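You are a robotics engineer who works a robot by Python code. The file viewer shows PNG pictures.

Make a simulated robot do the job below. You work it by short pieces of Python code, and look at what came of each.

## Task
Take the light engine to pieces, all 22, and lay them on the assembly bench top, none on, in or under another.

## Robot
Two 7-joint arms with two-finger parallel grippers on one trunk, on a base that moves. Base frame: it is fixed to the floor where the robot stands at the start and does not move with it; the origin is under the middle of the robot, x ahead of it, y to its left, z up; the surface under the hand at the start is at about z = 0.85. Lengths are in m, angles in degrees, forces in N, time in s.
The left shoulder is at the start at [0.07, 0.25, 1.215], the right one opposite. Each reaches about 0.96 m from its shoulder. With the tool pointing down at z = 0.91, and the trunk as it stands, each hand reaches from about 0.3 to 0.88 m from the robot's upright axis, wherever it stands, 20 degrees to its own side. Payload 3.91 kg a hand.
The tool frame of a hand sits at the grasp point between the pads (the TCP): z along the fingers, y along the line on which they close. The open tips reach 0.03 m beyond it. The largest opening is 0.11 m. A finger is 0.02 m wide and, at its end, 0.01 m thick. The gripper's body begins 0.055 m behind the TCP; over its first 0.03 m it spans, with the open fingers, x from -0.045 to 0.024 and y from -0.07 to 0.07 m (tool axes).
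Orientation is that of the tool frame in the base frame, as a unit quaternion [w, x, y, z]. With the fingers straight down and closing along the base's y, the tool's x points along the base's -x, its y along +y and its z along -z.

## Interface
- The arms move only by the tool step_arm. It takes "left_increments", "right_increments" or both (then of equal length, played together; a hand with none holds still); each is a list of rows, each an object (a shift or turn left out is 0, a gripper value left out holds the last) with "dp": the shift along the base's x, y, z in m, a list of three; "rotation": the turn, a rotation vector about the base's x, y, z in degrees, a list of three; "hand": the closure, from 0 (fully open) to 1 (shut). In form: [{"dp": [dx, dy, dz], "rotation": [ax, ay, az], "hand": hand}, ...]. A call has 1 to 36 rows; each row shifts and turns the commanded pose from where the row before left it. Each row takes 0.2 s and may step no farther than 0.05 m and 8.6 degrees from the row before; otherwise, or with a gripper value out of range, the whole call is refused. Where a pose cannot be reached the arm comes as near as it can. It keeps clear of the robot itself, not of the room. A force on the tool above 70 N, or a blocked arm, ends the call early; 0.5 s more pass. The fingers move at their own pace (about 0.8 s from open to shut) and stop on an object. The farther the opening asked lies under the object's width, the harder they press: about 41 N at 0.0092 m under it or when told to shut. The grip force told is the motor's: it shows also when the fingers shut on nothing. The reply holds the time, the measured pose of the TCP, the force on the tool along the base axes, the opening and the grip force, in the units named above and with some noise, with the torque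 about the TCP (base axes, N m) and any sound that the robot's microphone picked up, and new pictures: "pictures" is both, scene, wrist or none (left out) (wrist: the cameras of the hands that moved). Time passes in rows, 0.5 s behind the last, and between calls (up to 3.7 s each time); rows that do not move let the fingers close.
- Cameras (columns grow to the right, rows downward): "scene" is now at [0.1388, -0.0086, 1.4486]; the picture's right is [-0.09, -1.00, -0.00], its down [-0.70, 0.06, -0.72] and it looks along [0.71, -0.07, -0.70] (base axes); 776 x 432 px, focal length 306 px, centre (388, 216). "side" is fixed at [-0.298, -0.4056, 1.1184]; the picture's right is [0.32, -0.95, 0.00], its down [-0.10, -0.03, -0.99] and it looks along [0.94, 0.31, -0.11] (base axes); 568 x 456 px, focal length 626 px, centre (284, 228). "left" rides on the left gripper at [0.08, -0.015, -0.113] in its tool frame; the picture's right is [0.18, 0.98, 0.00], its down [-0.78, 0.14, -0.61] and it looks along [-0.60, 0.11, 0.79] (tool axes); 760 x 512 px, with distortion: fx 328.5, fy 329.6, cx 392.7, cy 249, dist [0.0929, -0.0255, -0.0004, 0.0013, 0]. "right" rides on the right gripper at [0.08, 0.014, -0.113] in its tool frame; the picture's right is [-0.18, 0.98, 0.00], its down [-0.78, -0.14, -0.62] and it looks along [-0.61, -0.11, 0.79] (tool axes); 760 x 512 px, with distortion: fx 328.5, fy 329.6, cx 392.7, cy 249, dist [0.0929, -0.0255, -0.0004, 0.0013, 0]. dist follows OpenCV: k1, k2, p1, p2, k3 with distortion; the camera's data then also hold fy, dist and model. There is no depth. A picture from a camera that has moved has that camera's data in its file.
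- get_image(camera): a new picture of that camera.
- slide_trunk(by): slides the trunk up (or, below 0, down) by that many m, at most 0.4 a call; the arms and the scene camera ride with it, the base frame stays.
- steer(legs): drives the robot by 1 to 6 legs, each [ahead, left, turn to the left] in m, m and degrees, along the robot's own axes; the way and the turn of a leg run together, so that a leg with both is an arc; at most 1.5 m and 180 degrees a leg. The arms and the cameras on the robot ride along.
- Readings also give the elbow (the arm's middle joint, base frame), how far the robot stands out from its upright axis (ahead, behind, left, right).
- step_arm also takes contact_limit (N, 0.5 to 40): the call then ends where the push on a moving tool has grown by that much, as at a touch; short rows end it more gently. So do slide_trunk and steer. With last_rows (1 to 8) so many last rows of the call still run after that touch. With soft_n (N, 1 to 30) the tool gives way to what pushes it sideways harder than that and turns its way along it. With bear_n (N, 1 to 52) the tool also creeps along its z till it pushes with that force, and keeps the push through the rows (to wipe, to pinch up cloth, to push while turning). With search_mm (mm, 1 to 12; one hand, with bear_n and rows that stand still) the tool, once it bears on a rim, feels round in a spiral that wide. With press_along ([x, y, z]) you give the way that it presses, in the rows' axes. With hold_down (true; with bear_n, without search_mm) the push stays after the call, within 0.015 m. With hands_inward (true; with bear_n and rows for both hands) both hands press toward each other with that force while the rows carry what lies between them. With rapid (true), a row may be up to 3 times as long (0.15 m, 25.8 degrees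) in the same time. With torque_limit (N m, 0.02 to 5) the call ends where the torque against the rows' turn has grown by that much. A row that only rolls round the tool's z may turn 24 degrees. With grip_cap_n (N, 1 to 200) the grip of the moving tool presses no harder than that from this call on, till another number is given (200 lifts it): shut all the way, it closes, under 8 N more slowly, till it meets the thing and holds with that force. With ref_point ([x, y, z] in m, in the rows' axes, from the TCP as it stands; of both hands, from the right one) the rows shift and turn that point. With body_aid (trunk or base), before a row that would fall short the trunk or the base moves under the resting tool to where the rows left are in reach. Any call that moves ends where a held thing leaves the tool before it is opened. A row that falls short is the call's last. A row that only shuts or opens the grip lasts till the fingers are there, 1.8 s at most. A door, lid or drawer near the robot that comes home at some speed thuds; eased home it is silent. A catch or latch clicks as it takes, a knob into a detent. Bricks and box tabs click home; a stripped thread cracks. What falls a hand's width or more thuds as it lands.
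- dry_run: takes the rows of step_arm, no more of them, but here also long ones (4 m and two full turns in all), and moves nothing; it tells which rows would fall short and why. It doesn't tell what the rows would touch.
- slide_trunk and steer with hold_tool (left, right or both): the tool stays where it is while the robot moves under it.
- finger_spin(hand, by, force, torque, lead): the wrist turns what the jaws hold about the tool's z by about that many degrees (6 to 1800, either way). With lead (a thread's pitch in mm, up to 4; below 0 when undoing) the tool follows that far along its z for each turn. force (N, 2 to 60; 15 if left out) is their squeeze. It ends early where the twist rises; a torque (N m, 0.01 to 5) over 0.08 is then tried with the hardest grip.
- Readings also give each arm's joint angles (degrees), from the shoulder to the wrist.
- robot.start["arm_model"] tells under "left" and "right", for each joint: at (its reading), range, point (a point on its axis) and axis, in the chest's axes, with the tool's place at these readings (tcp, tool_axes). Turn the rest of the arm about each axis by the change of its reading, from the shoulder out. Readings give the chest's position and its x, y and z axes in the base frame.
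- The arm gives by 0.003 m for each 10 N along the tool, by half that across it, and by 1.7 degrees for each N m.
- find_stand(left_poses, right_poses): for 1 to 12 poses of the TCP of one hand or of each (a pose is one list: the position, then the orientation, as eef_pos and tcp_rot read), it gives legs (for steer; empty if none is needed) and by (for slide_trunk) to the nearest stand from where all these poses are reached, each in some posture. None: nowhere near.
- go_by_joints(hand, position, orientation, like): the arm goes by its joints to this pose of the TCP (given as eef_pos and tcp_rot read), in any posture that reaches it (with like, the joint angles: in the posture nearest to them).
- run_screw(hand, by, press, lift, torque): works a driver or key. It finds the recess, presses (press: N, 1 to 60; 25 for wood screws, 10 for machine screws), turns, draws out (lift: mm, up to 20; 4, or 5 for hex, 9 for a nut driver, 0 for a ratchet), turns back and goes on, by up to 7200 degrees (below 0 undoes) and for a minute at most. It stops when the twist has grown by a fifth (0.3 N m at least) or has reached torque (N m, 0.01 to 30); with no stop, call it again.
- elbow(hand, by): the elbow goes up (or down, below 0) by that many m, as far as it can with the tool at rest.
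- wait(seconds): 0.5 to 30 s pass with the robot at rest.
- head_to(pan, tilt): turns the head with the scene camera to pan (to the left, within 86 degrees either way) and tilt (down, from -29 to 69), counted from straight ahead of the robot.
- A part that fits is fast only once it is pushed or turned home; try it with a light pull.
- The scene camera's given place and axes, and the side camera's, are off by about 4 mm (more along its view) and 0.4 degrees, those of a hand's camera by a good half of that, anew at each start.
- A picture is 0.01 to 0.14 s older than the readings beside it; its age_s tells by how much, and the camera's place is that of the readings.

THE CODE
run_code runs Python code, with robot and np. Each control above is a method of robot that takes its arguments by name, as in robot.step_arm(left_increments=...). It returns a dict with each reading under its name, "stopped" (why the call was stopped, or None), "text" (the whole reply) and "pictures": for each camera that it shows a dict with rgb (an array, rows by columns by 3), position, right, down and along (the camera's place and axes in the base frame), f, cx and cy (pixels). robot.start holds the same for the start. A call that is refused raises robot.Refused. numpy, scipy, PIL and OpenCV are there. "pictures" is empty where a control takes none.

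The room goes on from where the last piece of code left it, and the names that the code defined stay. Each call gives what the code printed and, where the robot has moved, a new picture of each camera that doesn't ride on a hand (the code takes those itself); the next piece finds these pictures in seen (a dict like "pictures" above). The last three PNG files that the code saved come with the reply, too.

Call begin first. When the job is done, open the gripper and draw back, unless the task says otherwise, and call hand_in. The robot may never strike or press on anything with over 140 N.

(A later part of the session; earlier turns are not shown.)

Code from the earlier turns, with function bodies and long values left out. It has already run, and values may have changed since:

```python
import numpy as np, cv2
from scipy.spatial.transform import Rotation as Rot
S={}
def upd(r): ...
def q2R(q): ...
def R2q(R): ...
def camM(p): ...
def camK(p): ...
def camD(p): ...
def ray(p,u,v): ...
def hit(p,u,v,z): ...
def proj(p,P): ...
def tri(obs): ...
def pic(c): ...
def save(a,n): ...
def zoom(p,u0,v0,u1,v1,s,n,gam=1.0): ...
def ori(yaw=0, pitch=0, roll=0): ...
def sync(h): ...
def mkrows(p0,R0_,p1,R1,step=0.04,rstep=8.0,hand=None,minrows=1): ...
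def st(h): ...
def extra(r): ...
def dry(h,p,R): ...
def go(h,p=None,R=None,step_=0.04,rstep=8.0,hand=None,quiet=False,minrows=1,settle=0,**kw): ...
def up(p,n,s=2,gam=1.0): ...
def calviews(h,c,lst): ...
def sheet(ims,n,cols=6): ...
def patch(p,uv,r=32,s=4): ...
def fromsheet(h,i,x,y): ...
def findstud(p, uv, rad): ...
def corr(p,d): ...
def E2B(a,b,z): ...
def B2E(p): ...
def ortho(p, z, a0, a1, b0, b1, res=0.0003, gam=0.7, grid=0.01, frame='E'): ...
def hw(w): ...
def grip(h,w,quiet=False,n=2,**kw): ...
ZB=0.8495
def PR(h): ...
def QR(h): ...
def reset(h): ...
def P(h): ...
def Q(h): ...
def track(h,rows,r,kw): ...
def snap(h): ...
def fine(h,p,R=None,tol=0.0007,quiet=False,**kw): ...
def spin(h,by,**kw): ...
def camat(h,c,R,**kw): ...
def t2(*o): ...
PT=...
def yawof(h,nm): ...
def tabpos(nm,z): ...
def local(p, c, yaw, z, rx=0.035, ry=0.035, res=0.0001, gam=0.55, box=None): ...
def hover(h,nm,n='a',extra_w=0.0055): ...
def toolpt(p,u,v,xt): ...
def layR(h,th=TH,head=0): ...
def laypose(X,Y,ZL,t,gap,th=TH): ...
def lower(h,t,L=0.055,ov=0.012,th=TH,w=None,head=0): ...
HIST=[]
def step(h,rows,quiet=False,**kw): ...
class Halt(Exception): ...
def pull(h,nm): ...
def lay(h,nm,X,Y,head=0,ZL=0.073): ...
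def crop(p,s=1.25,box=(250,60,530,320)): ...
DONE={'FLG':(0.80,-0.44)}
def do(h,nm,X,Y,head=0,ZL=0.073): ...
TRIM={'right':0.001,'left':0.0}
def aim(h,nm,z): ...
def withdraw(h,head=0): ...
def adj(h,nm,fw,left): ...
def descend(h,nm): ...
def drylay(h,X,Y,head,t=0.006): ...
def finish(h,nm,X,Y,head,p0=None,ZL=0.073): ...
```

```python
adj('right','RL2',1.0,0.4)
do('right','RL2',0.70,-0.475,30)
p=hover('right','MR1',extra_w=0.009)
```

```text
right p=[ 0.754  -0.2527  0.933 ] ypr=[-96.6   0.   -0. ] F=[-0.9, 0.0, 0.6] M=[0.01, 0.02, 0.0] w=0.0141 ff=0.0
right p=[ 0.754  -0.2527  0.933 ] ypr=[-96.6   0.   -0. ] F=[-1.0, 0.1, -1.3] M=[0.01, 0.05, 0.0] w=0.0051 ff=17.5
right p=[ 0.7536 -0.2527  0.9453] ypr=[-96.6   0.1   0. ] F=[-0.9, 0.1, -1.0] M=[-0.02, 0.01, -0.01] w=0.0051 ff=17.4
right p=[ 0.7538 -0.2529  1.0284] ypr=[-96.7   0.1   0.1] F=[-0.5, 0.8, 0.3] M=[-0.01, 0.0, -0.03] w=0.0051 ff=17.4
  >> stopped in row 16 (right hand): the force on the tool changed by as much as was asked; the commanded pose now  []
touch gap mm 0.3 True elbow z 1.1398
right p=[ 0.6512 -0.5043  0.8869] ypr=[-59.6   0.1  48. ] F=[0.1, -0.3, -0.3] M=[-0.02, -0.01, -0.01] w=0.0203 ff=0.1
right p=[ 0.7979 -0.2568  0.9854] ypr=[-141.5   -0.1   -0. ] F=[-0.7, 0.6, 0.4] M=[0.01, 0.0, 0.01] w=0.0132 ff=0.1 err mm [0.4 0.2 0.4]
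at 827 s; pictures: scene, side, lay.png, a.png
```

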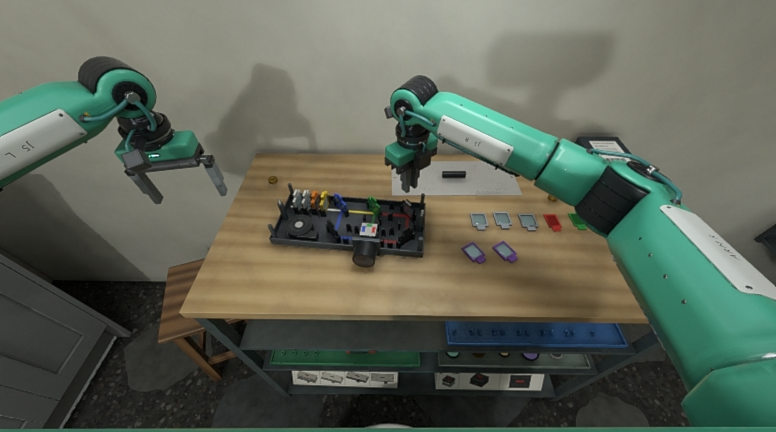

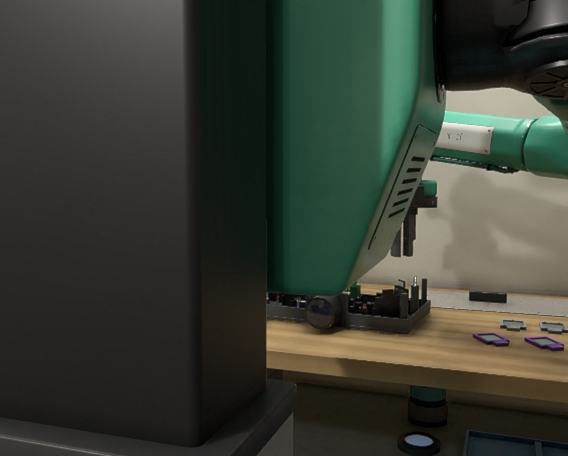

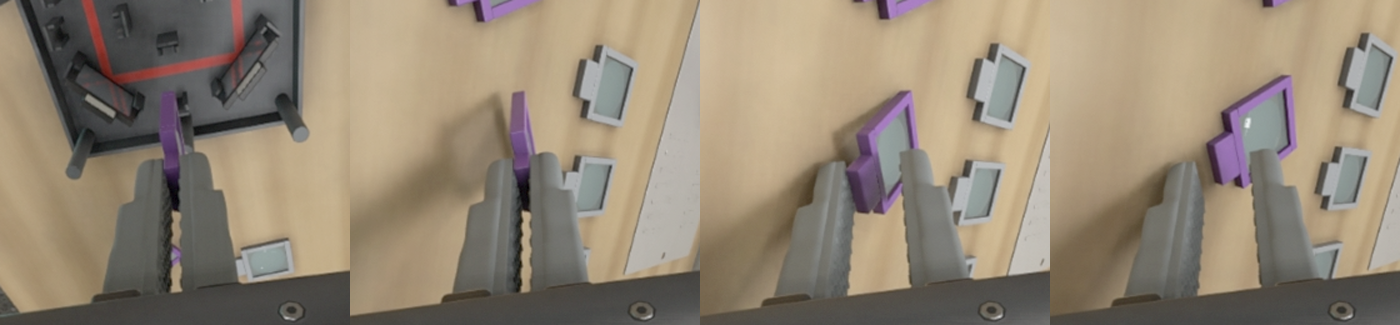

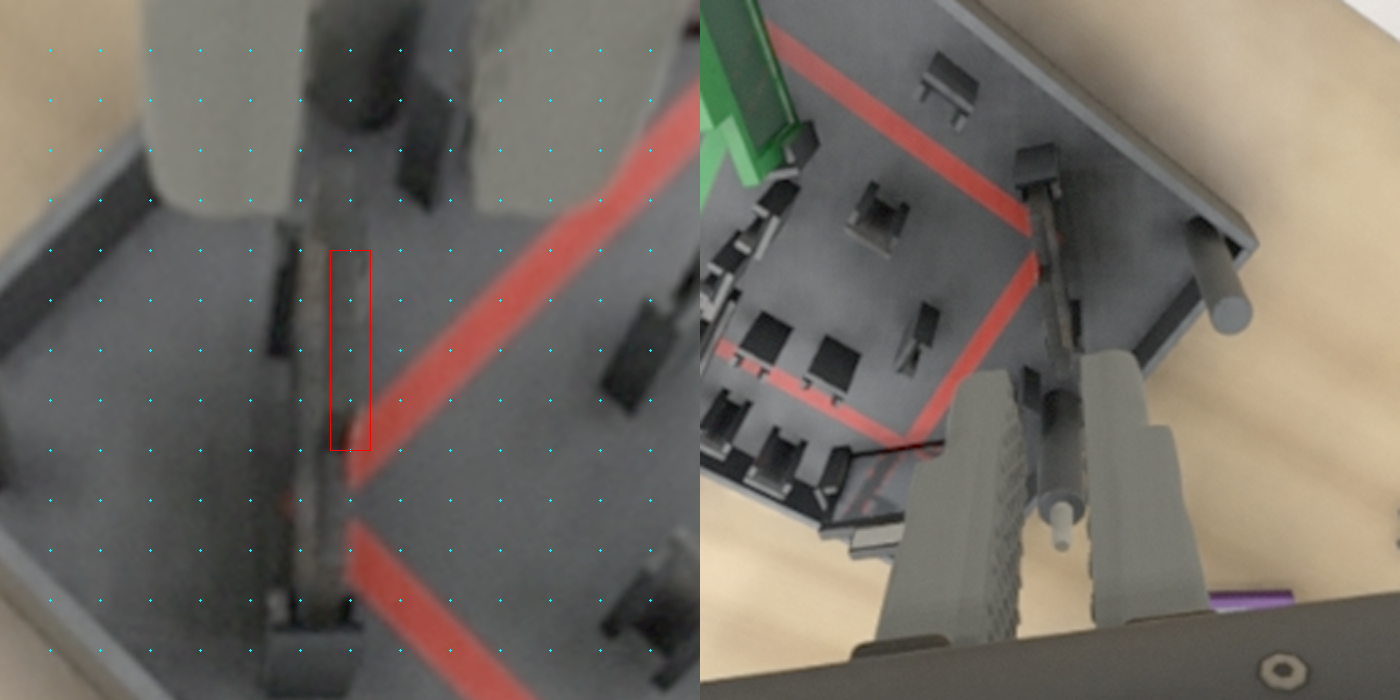

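```python
adj('right','MR1',2.0,0.6)
do('right','MR1',0.70,-0.55,30)
p=hover('right','MR2',extra_w=0.009)
```

```text
right p=[ 0.7965 -0.2585  0.9327] ypr=[-141.5    0.    -0.1] F=[0.1, 0.2, 0.7] M=[-0.02, 0.02, 0.0] w=0.0132 ff=0.0
right p=[ 0.7965 -0.2585  0.9327] ypr=[-141.5    0.    -0.1] F=[-1.8, 2.1, -0.2] M=[0.13, 0.04, -0.01] w=0.0029 ff=18.0
right p=[ 0.7965 -0.2583  0.9445] ypr=[-141.6    0.1   -0.1] F=[-0.6, 1.2, -0.3] M=[0.08, 0.09, 0.01] w=0.0029 ff=18.1
right p=[ 0.7966 -0.2589  1.0277] ypr=[-141.6    0.1    0. ] F=[0.3, -0.2, 0.2] M=[-0.01, -0.01, 0.05] w=0.0029 ff=18.1
  >> stopped in row 16 (right hand): the force on the tool changed by as much as was asked; the commanded pose now  []
touch gap mm 1.4 True elbow z 1.182
right p=[ 0.6489 -0.5792  0.8854] ypr=[-59.9   0.2  47.9] F=[0.2, -0.1, 0.7] M=[-0.03, 0.01, 0.0] w=0.0184 ff=0.0
right p=[ 0.7107 -0.247   0.9853] ypr=[-51.6  -0.   -0. ] F=[0.9, -0.6, 0.3] M=[0.01, 0.0, -0.01] w=0.013 ff=0.0 err mm [ 0.6 -0.   0.3]
at 867 s; pictures: scene, side, lay.png, a.png
```

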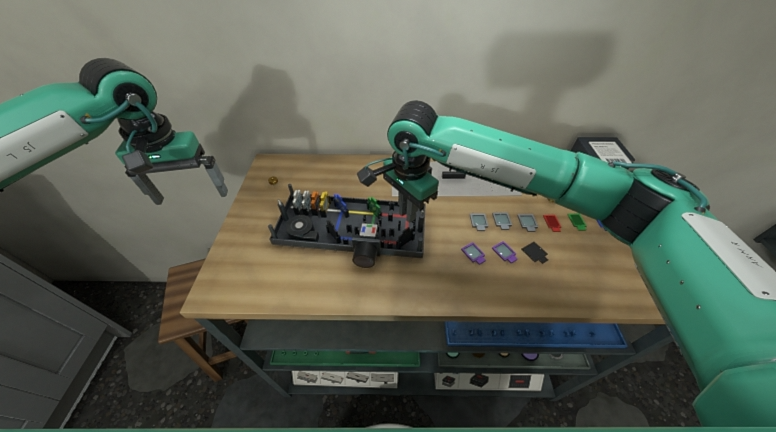

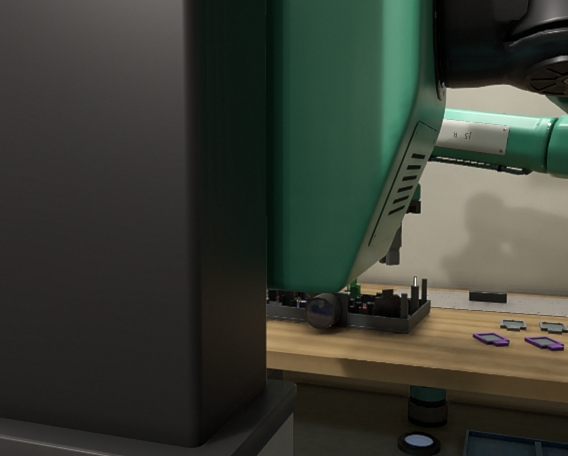

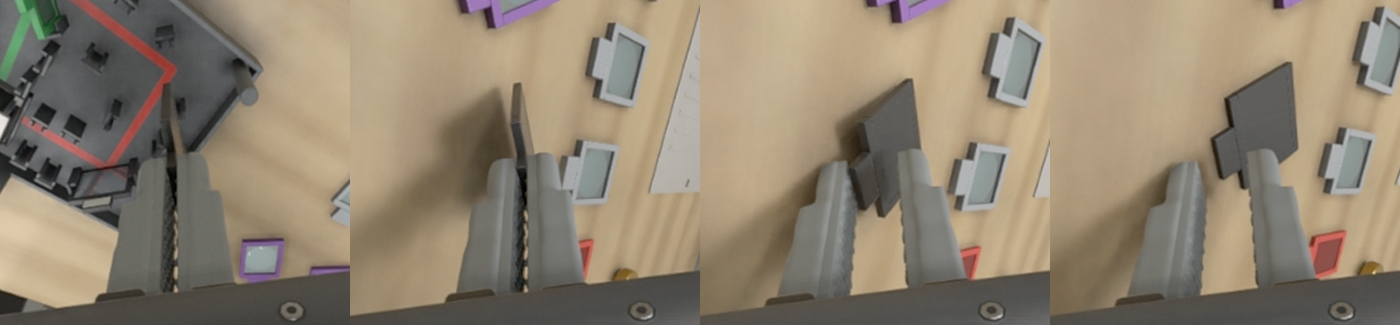

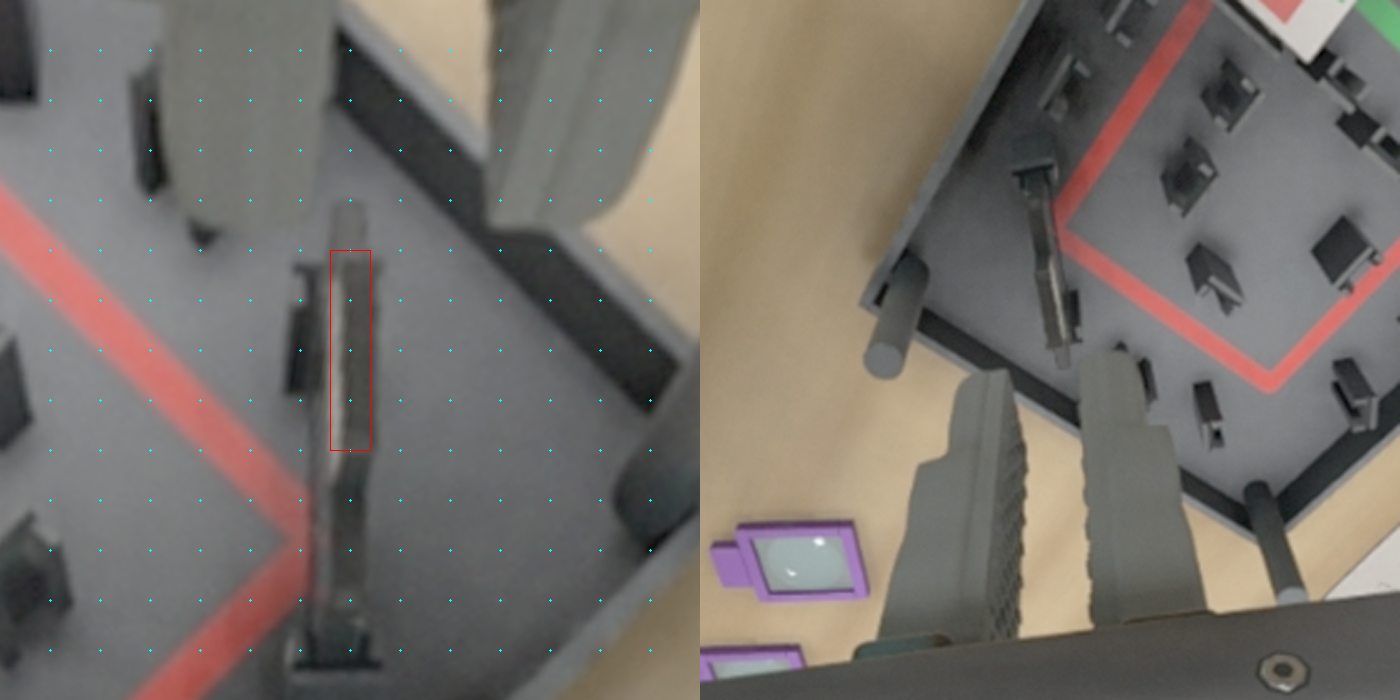

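```python
adj('right','MR2',-1.0,-0.9)
do('right','MR2',0.70,-0.625,30)
reset('left')
go('left',[0.72,0.05,1.03],ori(30),quiet=True)
p=hover('left','MB',extra_w=0.009)
```

```text
right p=[ 0.7087 -0.247   0.9326] ypr=[-51.6  -0.1  -0. ] F=[0.1, 0.2, 0.6] M=[-0.01, 0.0, -0.02] w=0.013 ff=0.1
right p=[ 0.7087 -0.247   0.9326] ypr=[-51.6  -0.1  -0. ] F=[2.5, 0.7, 0.3] M=[-0.07, -0.16, -0.05] w=0.0031 ff=17.8
right p=[ 0.7087 -0.2474  0.9448] ypr=[-51.6  -0.    0. ] F=[0.0, 0.0, -0.4] M=[0.01, -0.08, 0.02] w=0.0031 ff=18.0
right p=[ 0.7085 -0.2472  1.0279] ypr=[-51.6   0.1   0.1] F=[-0.1, 0.2, -0.4] M=[0.01, 0.0, 0.01] w=0.0031 ff=17.4
  >> stopped in row 15 (right hand): the force on the tool changed by as much as was asked; the commanded pose now  []
touch gap mm 1.2 True elbow z 1.2093
right p=[ 0.6485 -0.6541  0.8863] ypr=[-59.6  -0.   48. ] F=[-0.1, -0.4, -1.3] M=[-0.04, 0.02, 0.0] w=0.018 ff=0.0
left p=[ 0.7306 -0.0719  0.9851] ypr=[38.4  0.   0. ] F=[0.6, 0.0, -0.2] M=[-0.01, -0.01, 0.02] w=0.0131 ff=0.1 err mm [0.4 0.2 0.1]
at 909 s; pictures: scene, side, lay.png, a.png
```

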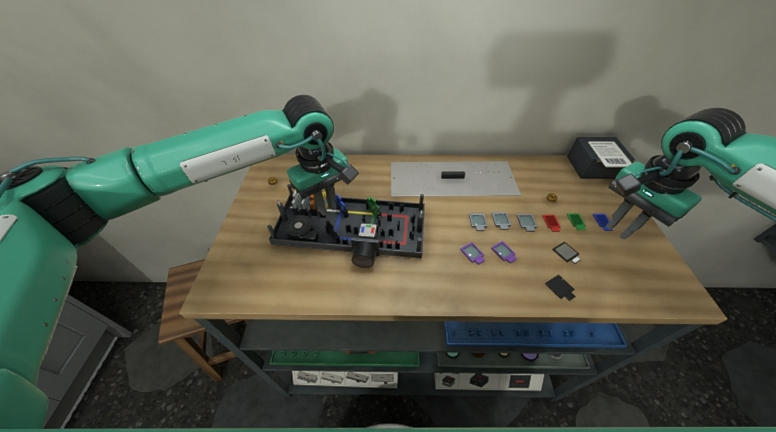

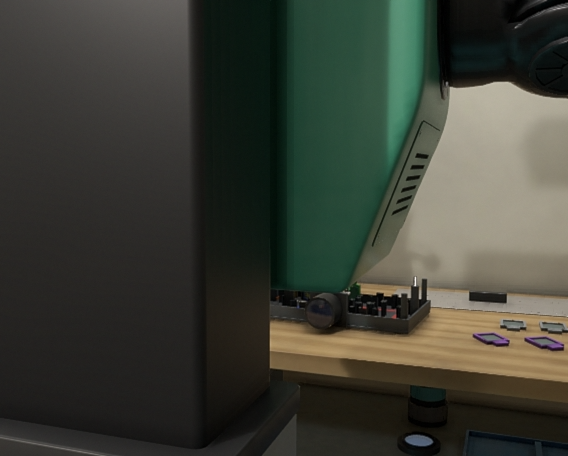

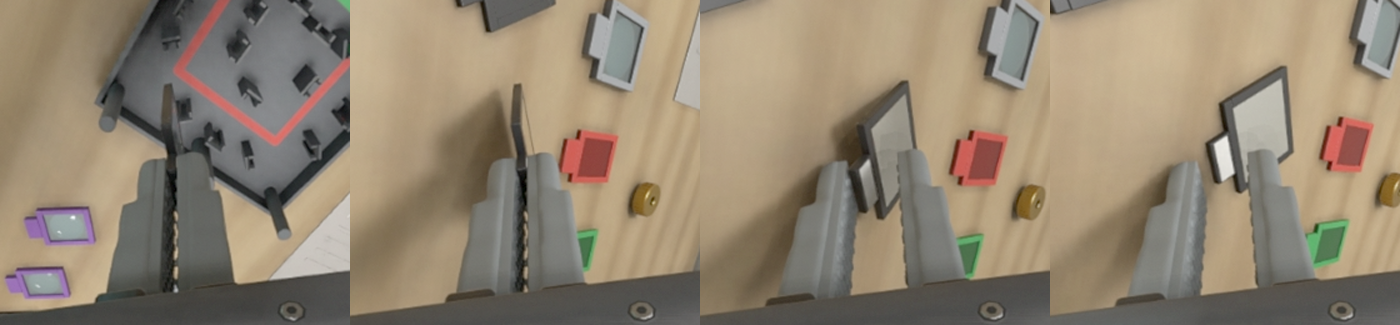

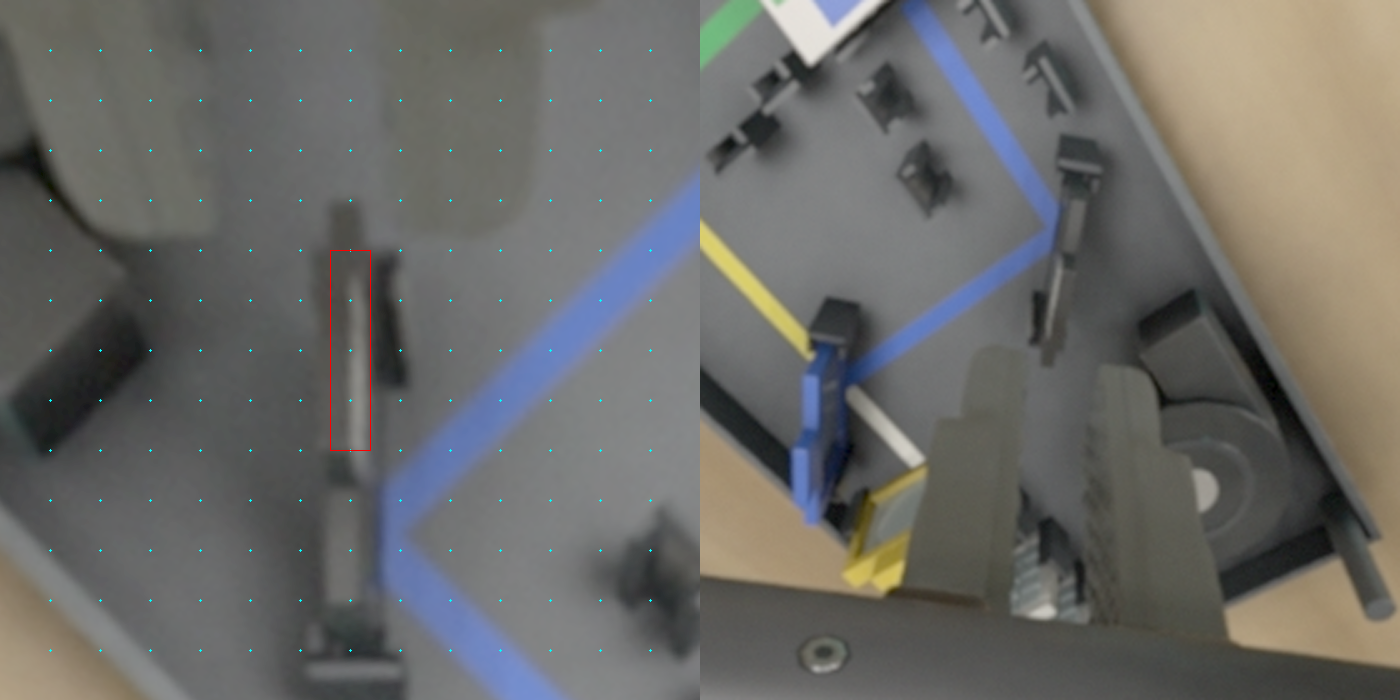

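```python
s=seen['scene']; print(hit(s,560,287,ZB+0.003),hit(s,535,252,ZB+0.003),hit(s,566,252,ZB+0.003))
for x in HIST[-22:]: print(x[0],x[1],np.round(x[4],4),np.round((x[4]-x[2]-x[3])*1000,1),x[6],bool(x[7]))
go('right',[0.63,-0.57,1.0],ori(-10),hand=0.3)
p1=snap('right'); r=upd(robot.wait(seconds=5)); print(extra(r)); p2=snap('right')
up(p1,'a',2,0.7)
print(np.abs(p1['rgb'].astype(int)-p2['rgb']).mean())
save(np.hstack([ortho(p,ZB+0.003,0.53,0.75,-0.70,-0.45,0.0004,0.7,0.02,'B') for p in (p1,p2)]),'b')
```

```text
[ 0.6014 -0.5875  0.8525] [ 0.6958 -0.5626  0.8525] [ 0.6955 -0.6376  0.8525]
right 865.7 [ 0.7096 -0.245   1.0098] [-0.5  2.  -0.2] [0.5661, -0.5854, 1.1431] False
right 867.3 [ 0.7114 -0.247   0.9856] [ 1.3 -0.   0.6] [0.565, -0.5896, 1.1294] False
right 868.5 [ 0.7089 -0.2484  0.9489] [ 0.5 -1.4 -1.1] [0.5581, -0.5902, 1.1146] False
right 871.2 [ 0.7094 -0.2472  0.9328] [ 1.  -0.2  0.3] [0.5579, -0.5872, 1.1038] False
right 872.4 [ 0.7093 -0.2474  0.933 ] [ 0.6 -0.4  0.4] [0.5532, -0.5911, 1.1073] False
right 875.4 [ 0.7087 -0.2483  0.9455] [-0.  -1.3  0.9] [0.5592, -0.5875, 1.1143] False
right 878.6 [ 0.7075 -0.2486  0.9738] [-1.2 -1.6  1.2] [0.5616, -0.5905, 1.126] False
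right 880.1 [ 0.708  -0.2476  1.0286] [-0.7 -0.6  1. ] [0.5709, -0.5894, 1.1534] False
right 883.3 [ 0.6557 -0.6542  1.0265] [ 1.5 -2.7  1.5] [0.3257, -0.8318, 1.1925] False
right 886.4 [ 0.6524 -0.6502  0.9607] [-1.8  1.3 -1.1] [0.214, -0.8543, 1.2329] False
right 888.1 [ 0.6527 -0.6502  0.9123] [-1.5  1.3  0.5] [0.229, -0.8531, 1.2131] False
right 888.8 [ 0.6546 -0.6506  0.912 ] [0.4 0.9 0.2] [0.2279, -0.8539, 1.211] False
right 892.3 [ 0.6544 -0.651   0.901 ] [0.2 0.5 8.2] [0.2332, -0.8509, 1.2093] True
right 893.2 [ 0.6537 -0.6509  0.9006] [-0.7  0.1 -0.4] [0.2302, -0.8511, 1.2095] False
right 893.9 [ 0.6541 -0.649   0.9029] [-1.5  1.3  0.4] [0.2329, -0.8541, 1.2067] False
right 896.8 [ 0.6495 -0.6548  0.8873] [ 1.6 -1.2  1.6] [0.2338, -0.8511, 1.2092] False
right 900.1 [ 0.6305 -0.6622  0.8865] [0.2 2.4 0.2] [0.2204, -0.8565, 1.2163] False
right 901.3 [ 0.6271 -0.6649  0.9367] [1.  1.4 0.3] [0.1989, -0.8557, 1.2458] False
right 904.0 [ 0.6472 -0.6652  1.0093] [ 0.8  0.7 -0.7] [0.316, -0.8352, 1.1834] False
left 905.5 [0.7176 0.0496 1.0274] [-2.4 -0.4 -2.6] [0.4752, 0.3347, 1.1886] False
left 907.3 [ 0.7313 -0.0723  1.0095] [ 1.1 -0.2 -0.5] [0.5456, 0.2488, 1.1715] False
left 908.9 [ 0.7312 -0.0716  0.9854] [1.  0.5 0.4] [0.5406, 0.2476, 1.1628] False
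right p=[ 0.63   -0.5702  0.9995] ypr=[-10.1  -0.   -0. ] F=[-0.5, 0.0, -0.1] M=[-0.03, 0.01, -0.02] w=0.0769 ff=0.0
[]
2.55830078125
at 916 s; pictures: scene, side, a.png, b.png
```

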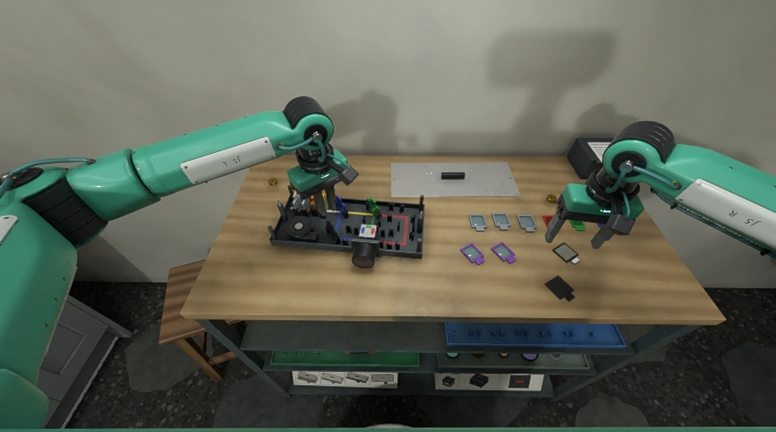

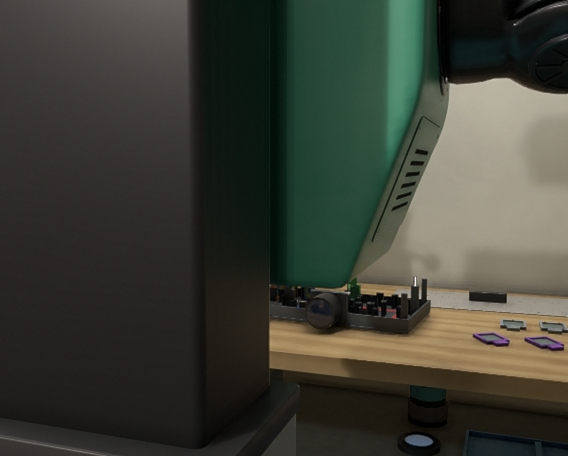

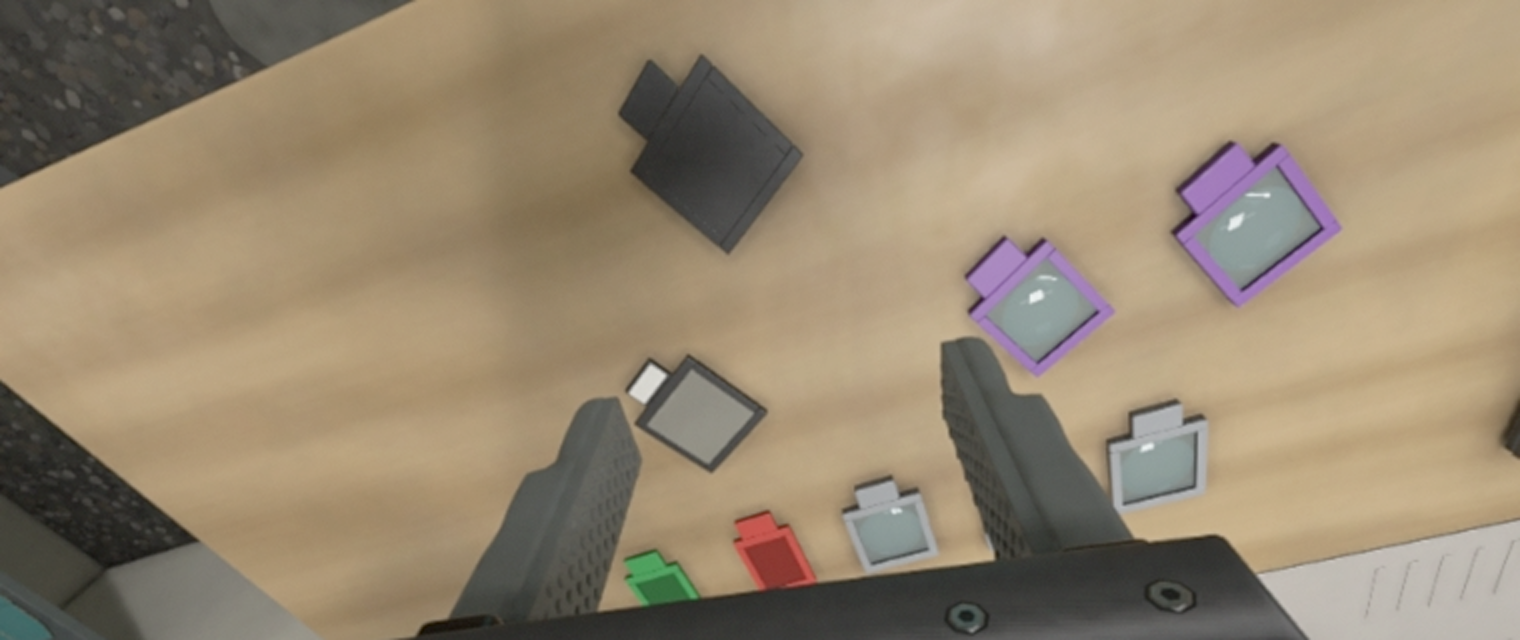

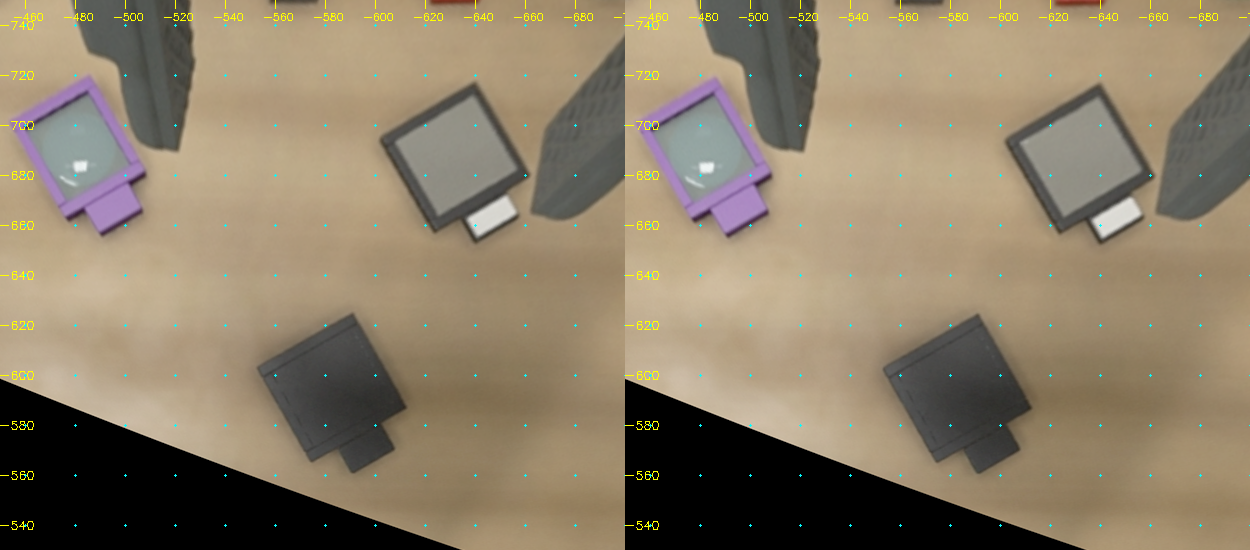

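```python
go('right',[0.68,-0.55,1.05],ori(-40),hand=hw(0.013))
def survey(n='scn'):
    s=pic('scene'); save(ortho(s,ZB+0.003,0.50,1.10,-0.92,0.25,0.0008,0.7,None,'B'),n); return s
adj('left','MB',-0.5,1.7)
go('left',P('left')+[0,0,0.01],quiet=True)
p=hover('left','MB',extra_w=0.009)
print(drylay('left',0.86,0.15,0),drylay('left',0.775,0.155,0),drylay('left',0.775,0.155,-15))
```

```text
right p=[ 0.6797 -0.5497  1.0512] ypr=[-40.1  -0.1  -0.1] F=[-0.3, 0.1, 0.6] M=[0.0, 0.01, 0.0] w=0.0589 ff=0.1
left p=[ 0.7289 -0.0711  0.9851] ypr=[38.5  0.1  0. ] F=[0.2, -0.9, -0.5] M=[-0.04, 0.04, 0.0] w=0.0131 ff=0.1 err mm [ 0.1 -0.1  0.1]
every row is in reach every row is in reach every row is in reach
at 920 s; pictures: scene, side, a.png
```

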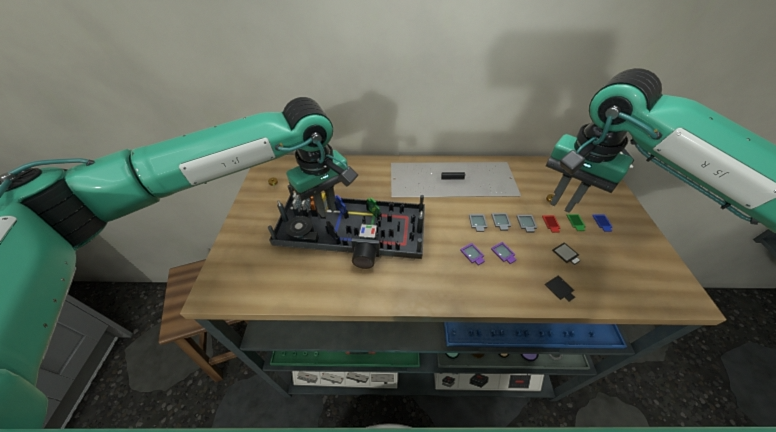

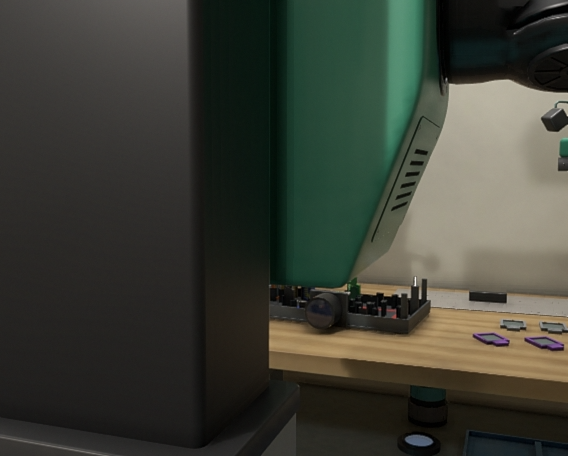

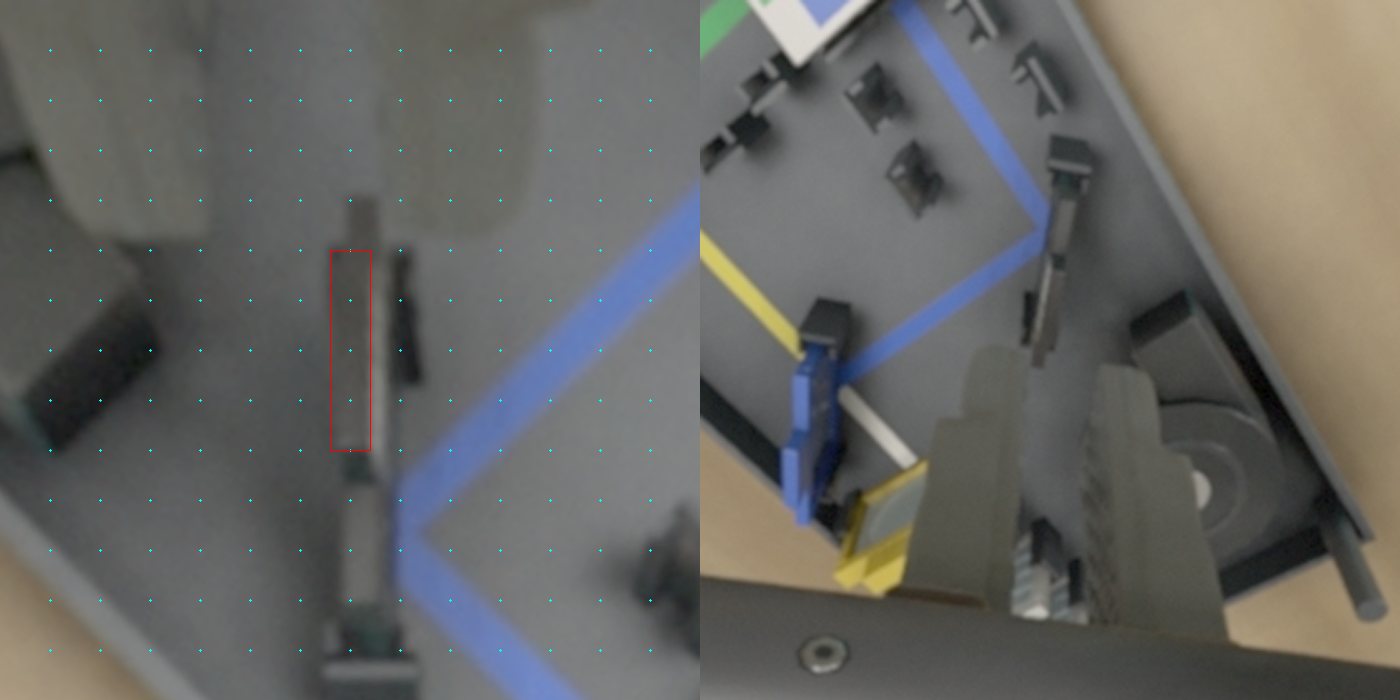

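```python
LOG={}
def finish(h,nm,X,Y,head,p0=None,ZL=0.073):
    p0=p0 or snap(h); s0=pic('scene'); ps=lay(h,nm,X,Y,head,ZL); DONE[nm]=(X,Y); LOG[nm]=(s0,p0)+ps
    save(np.hstack([crop(p) for p in (p0,)+ps]),'lay')
    go(h,[P(h)[0]+0.02,P(h)[1],1.01],ori((-90 if h=='right' else 90)+head),rstep=6,quiet=True)
def do(h,nm,X,Y,head=0,ZL=0.073):
    finish(h,nm,X,Y,head,pull(h,nm),ZL)
do('left','MB',0.86,0.15,0)
print(toolpt(LOG['MB'][1],*proj(LOG['MB'][1],LOG['MB'][1]['tcp']+LOG['MB'][1]['R'].apply([0.022,0,0.07])),0.022))
p=hover('left','DB',extra_w=0.009)
```

```text
left p=[ 0.729  -0.071   0.9328] ypr=[38.4 -0.1 -0.1] F=[0.3, -0.1, 0.1] M=[0.02, -0.02, 0.0] w=0.0131 ff=0.0
left p=[ 0.729  -0.071   0.9328] ypr=[38.4 -0.1 -0.1] F=[2.4, -0.4, 1.4] M=[-0.05, -0.1, -0.02] w=0.0032 ff=17.1
left p=[ 0.7291 -0.0709  0.9446] ypr=[38.4 -0.1 -0.1] F=[0.4, -1.8, -0.2] M=[-0.07, -0.03, -0.03] w=0.0032 ff=18.1
left p=[ 0.7289 -0.0708  1.028 ] ypr=[38.4 -0.1 -0.1] F=[0.8, 0.2, -1.2] M=[-0.01, -0.02, -0.02] w=0.0032 ff=17.8
  >> stopped in row 17 (left hand): the force on the tool changed by as much as was asked; the commanded pose now l []
touch gap mm -0.6 True elbow z 1.1179
left p=[0.7995 0.1502 0.8861] ypr=[ 89.9  -0.1 -47.9] F=[-0.3, 0.9, 0.2] M=[-0.01, 0.04, -0.01] w=0.0177 ff=0.1
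[0.022 0.    0.07 ]
left p=[ 0.8181 -0.0821  0.9849] ypr=[38.4 -0.  -0. ] F=[-0.3, -0.2, 0.6] M=[0.03, -0.02, 0.02] w=0.0131 ff=0.0 err mm [ 0.5  0.1 -0.1]
at 959 s; pictures: scene, side, lay.png, a.png
```

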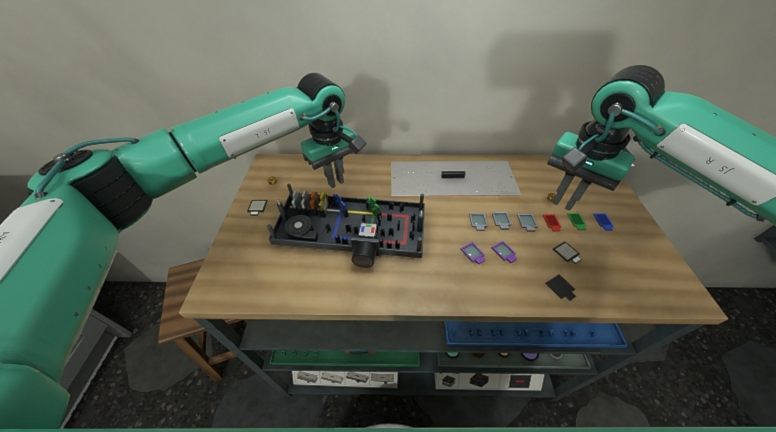

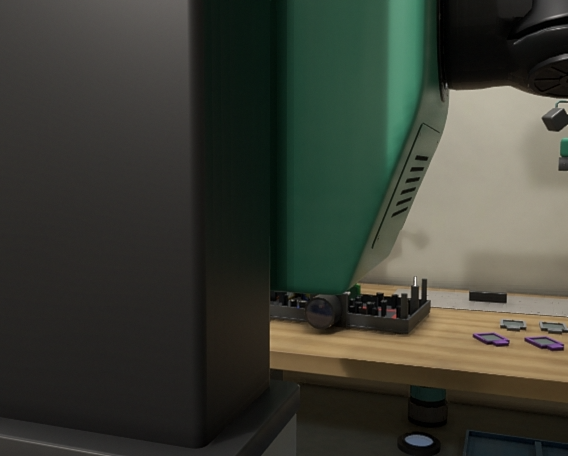

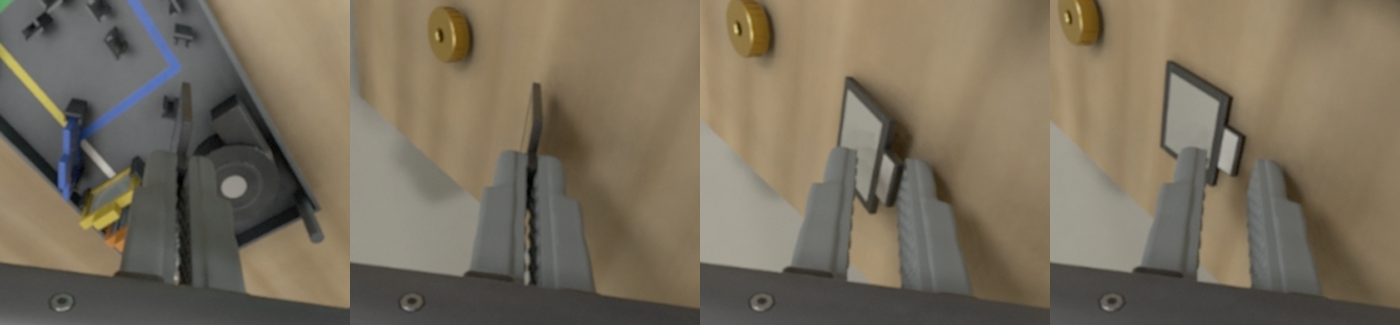

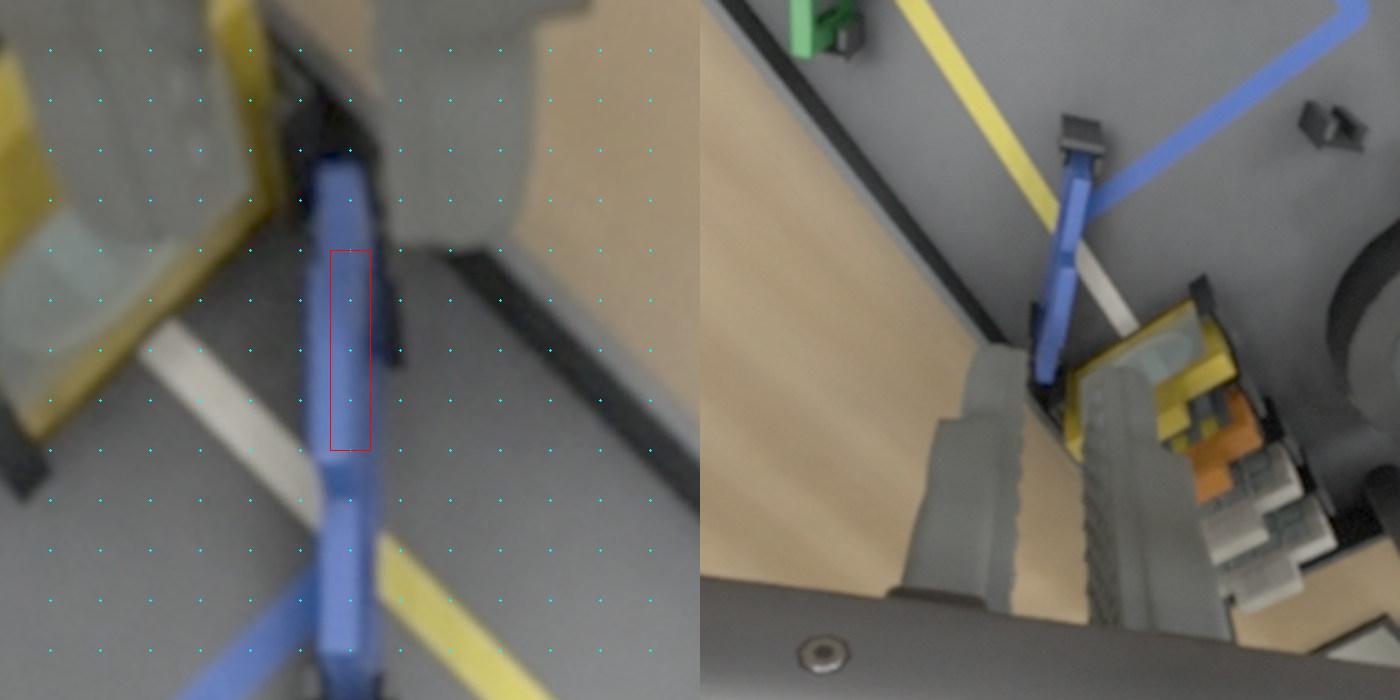

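```python
TRIM['left']=0.0003
adj('left','DB',-1.0,2.0)
do('left','DB',0.775,0.152,0)
go('left',[0.70,0.20,1.05],ori(60),quiet=True)
PT['DG'][1]+=1
reset('right')
go('right',[0.76,-0.35,1.03],ori(-90),quiet=True)
p=hover('right','DG',extra_w=0.009)
```

```text
left p=[ 0.8159 -0.0817  0.9327] ypr=[38.4 -0.  -0. ] F=[1.2, 0.4, 0.2] M=[0.01, -0.01, -0.02] w=0.0131 ff=0.1
left p=[ 0.8159 -0.0817  0.9327] ypr=[38.4 -0.  -0. ] F=[-1.0, -0.6, -0.2] M=[-0.05, 0.02, 0.02] w=0.0031 ff=17.3
left p=[ 0.8157 -0.0815  0.9451] ypr=[38.4 -0.  -0. ] F=[0.6, -1.0, 0.1] M=[-0.08, -0.05, 0.03] w=0.0031 ff=18.6
left p=[ 0.8157 -0.0818  1.0286] ypr=[38.3  0.   0.1] F=[0.1, -0.4, -0.2] M=[-0.02, 0.01, 0.0] w=0.0031 ff=17.7
  >> stopped in row 14 (left hand): the force on the tool changed by as much as was asked; the commanded pose now l []
touch gap mm 0.5 True elbow z 1.1337
left p=[0.7153 0.1512 0.8855] ypr=[ 90.1   0.  -48.2] F=[0.4, 0.3, -0.1] M=[0.02, 0.0, -0.01] w=0.0183 ff=0.1
right p=[ 0.8077 -0.1686  0.985 ] ypr=[-141.6    0.     0. ] F=[0.8, 0.1, 0.6] M=[-0.02, 0.02, -0.05] w=0.0127 ff=0.0 err mm [0. 0. 0.]
at 1004 s; pictures: scene, side, lay.png, a.png
```

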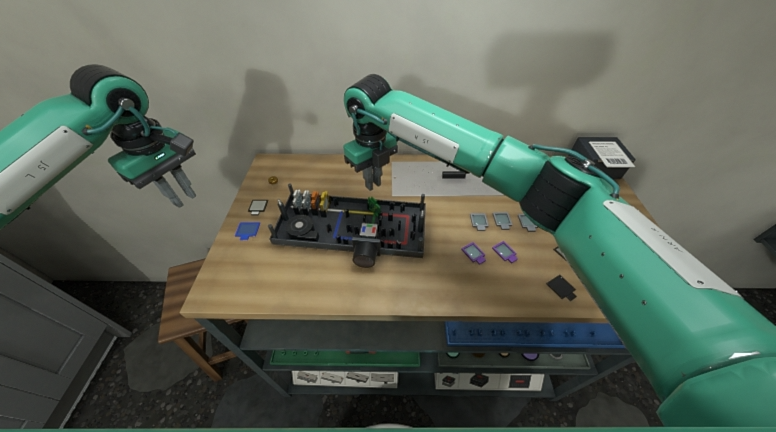

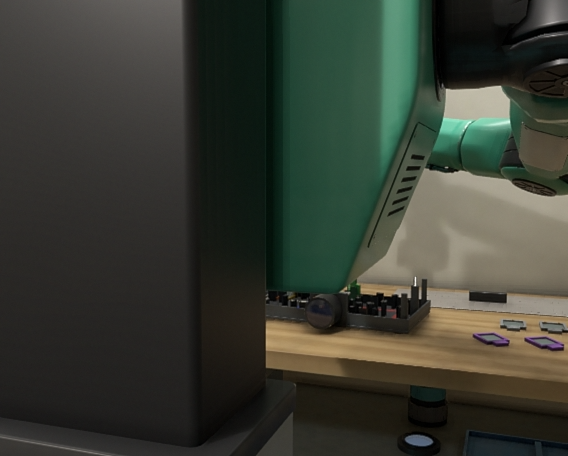

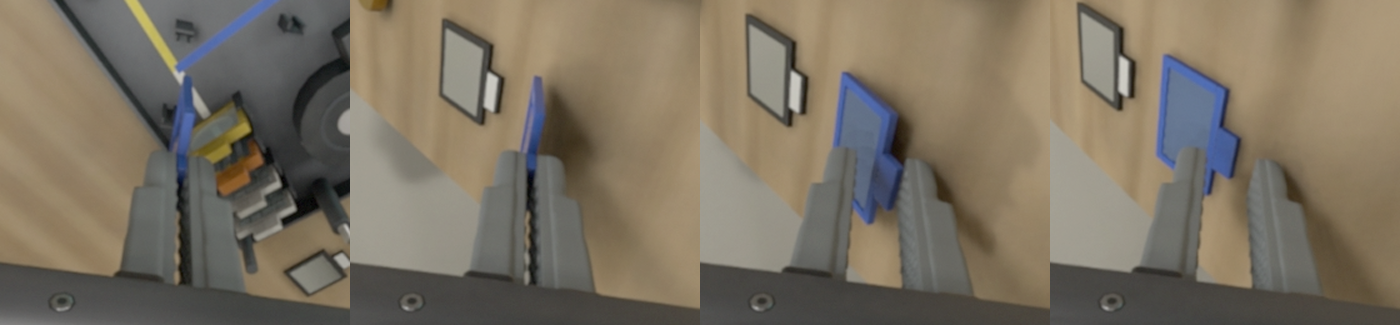

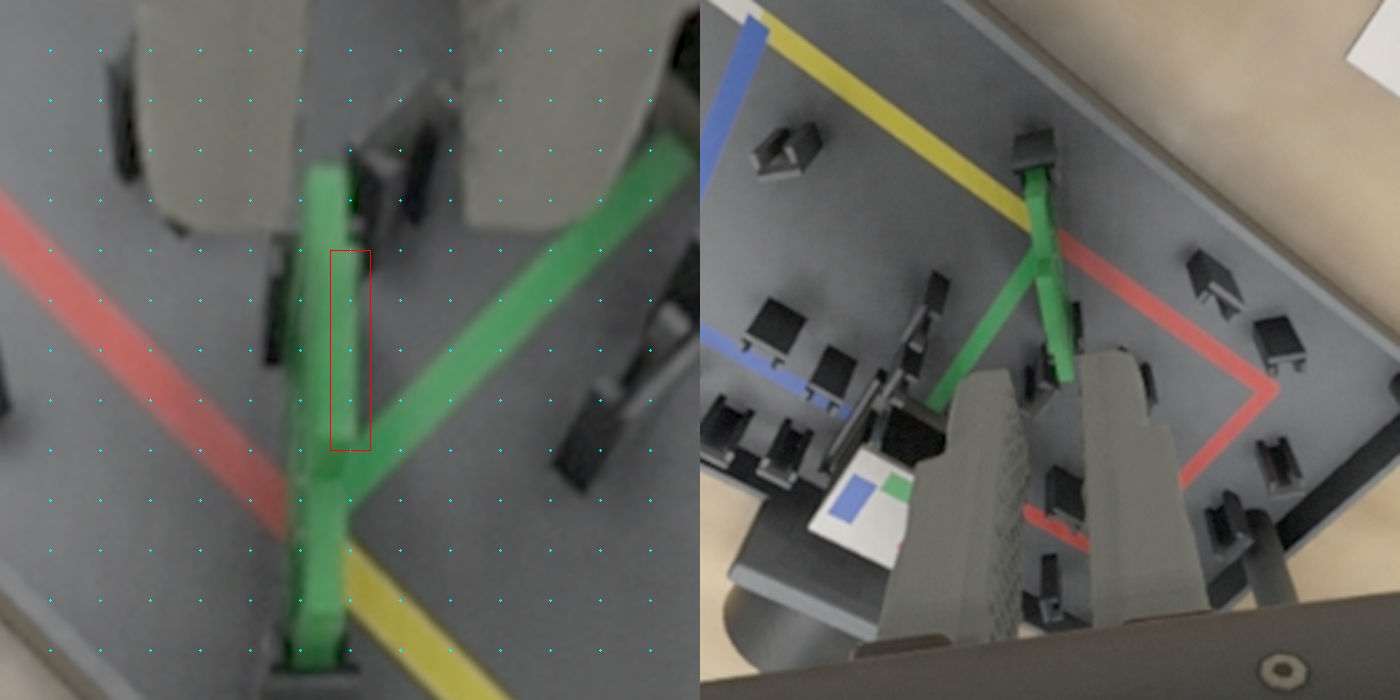

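```python
adj('right','DG',0,1.3)
do('right','DG',0.70,-0.715,30)
go('right',[0.68,-0.58,1.05],ori(-40),quiet=True)
reset('left')
go('left',[0.76,0.05,1.03],ori(10),quiet=True)
for k in ('CO','PC','FE2','FE1'): PT[k][0]-=1.5; PT[k][1]+=0.7
p=hover('left','CO',extra_w=0.006)
```

```text
right p=[ 0.8081 -0.1693  0.9325] ypr=[-141.5   -0.1    0. ] F=[0.4, -0.8, -0.3] M=[0.01, 0.01, 0.01] w=0.0127 ff=0.0
right p=[ 0.8081 -0.1693  0.9325] ypr=[-141.5   -0.1    0. ] F=[-1.2, 0.2, 2.1] M=[0.0, 0.05, -0.01] w=0.0032 ff=18.0
right p=[ 0.8079 -0.1694  0.9445] ypr=[-141.5   -0.     0. ] F=[-1.3, -0.5, -0.6] M=[0.0, 0.06, -0.04] w=0.0032 ff=17.9
right p=[ 0.8077 -0.1693  1.0276] ypr=[-141.6    0.1   -0. ] F=[0.0, 0.7, 0.3] M=[0.0, 0.0, -0.01] w=0.0032 ff=18.3
  >> stopped in row 17 (right hand): the force on the tool changed by as much as was asked; the commanded pose now  []
touch gap mm 0.6 True elbow z 1.2253
right p=[ 0.6487 -0.7445  0.8859] ypr=[-60.   -0.   47.9] F=[-0.5, 0.5, -0.4] M=[-0.01, 0.0, -0.01] w=0.0181 ff=0.0
left p=[ 0.8213 -0.0409  0.9854] ypr=[-6.6  0.   0. ] F=[0.2, -0.3, -0.5] M=[-0.01, 0.01, 0.03] w=0.0128 ff=0.1 err mm [0.4 0.2 0.4]
at 1049 s; pictures: scene, side, lay.png, a.png
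```

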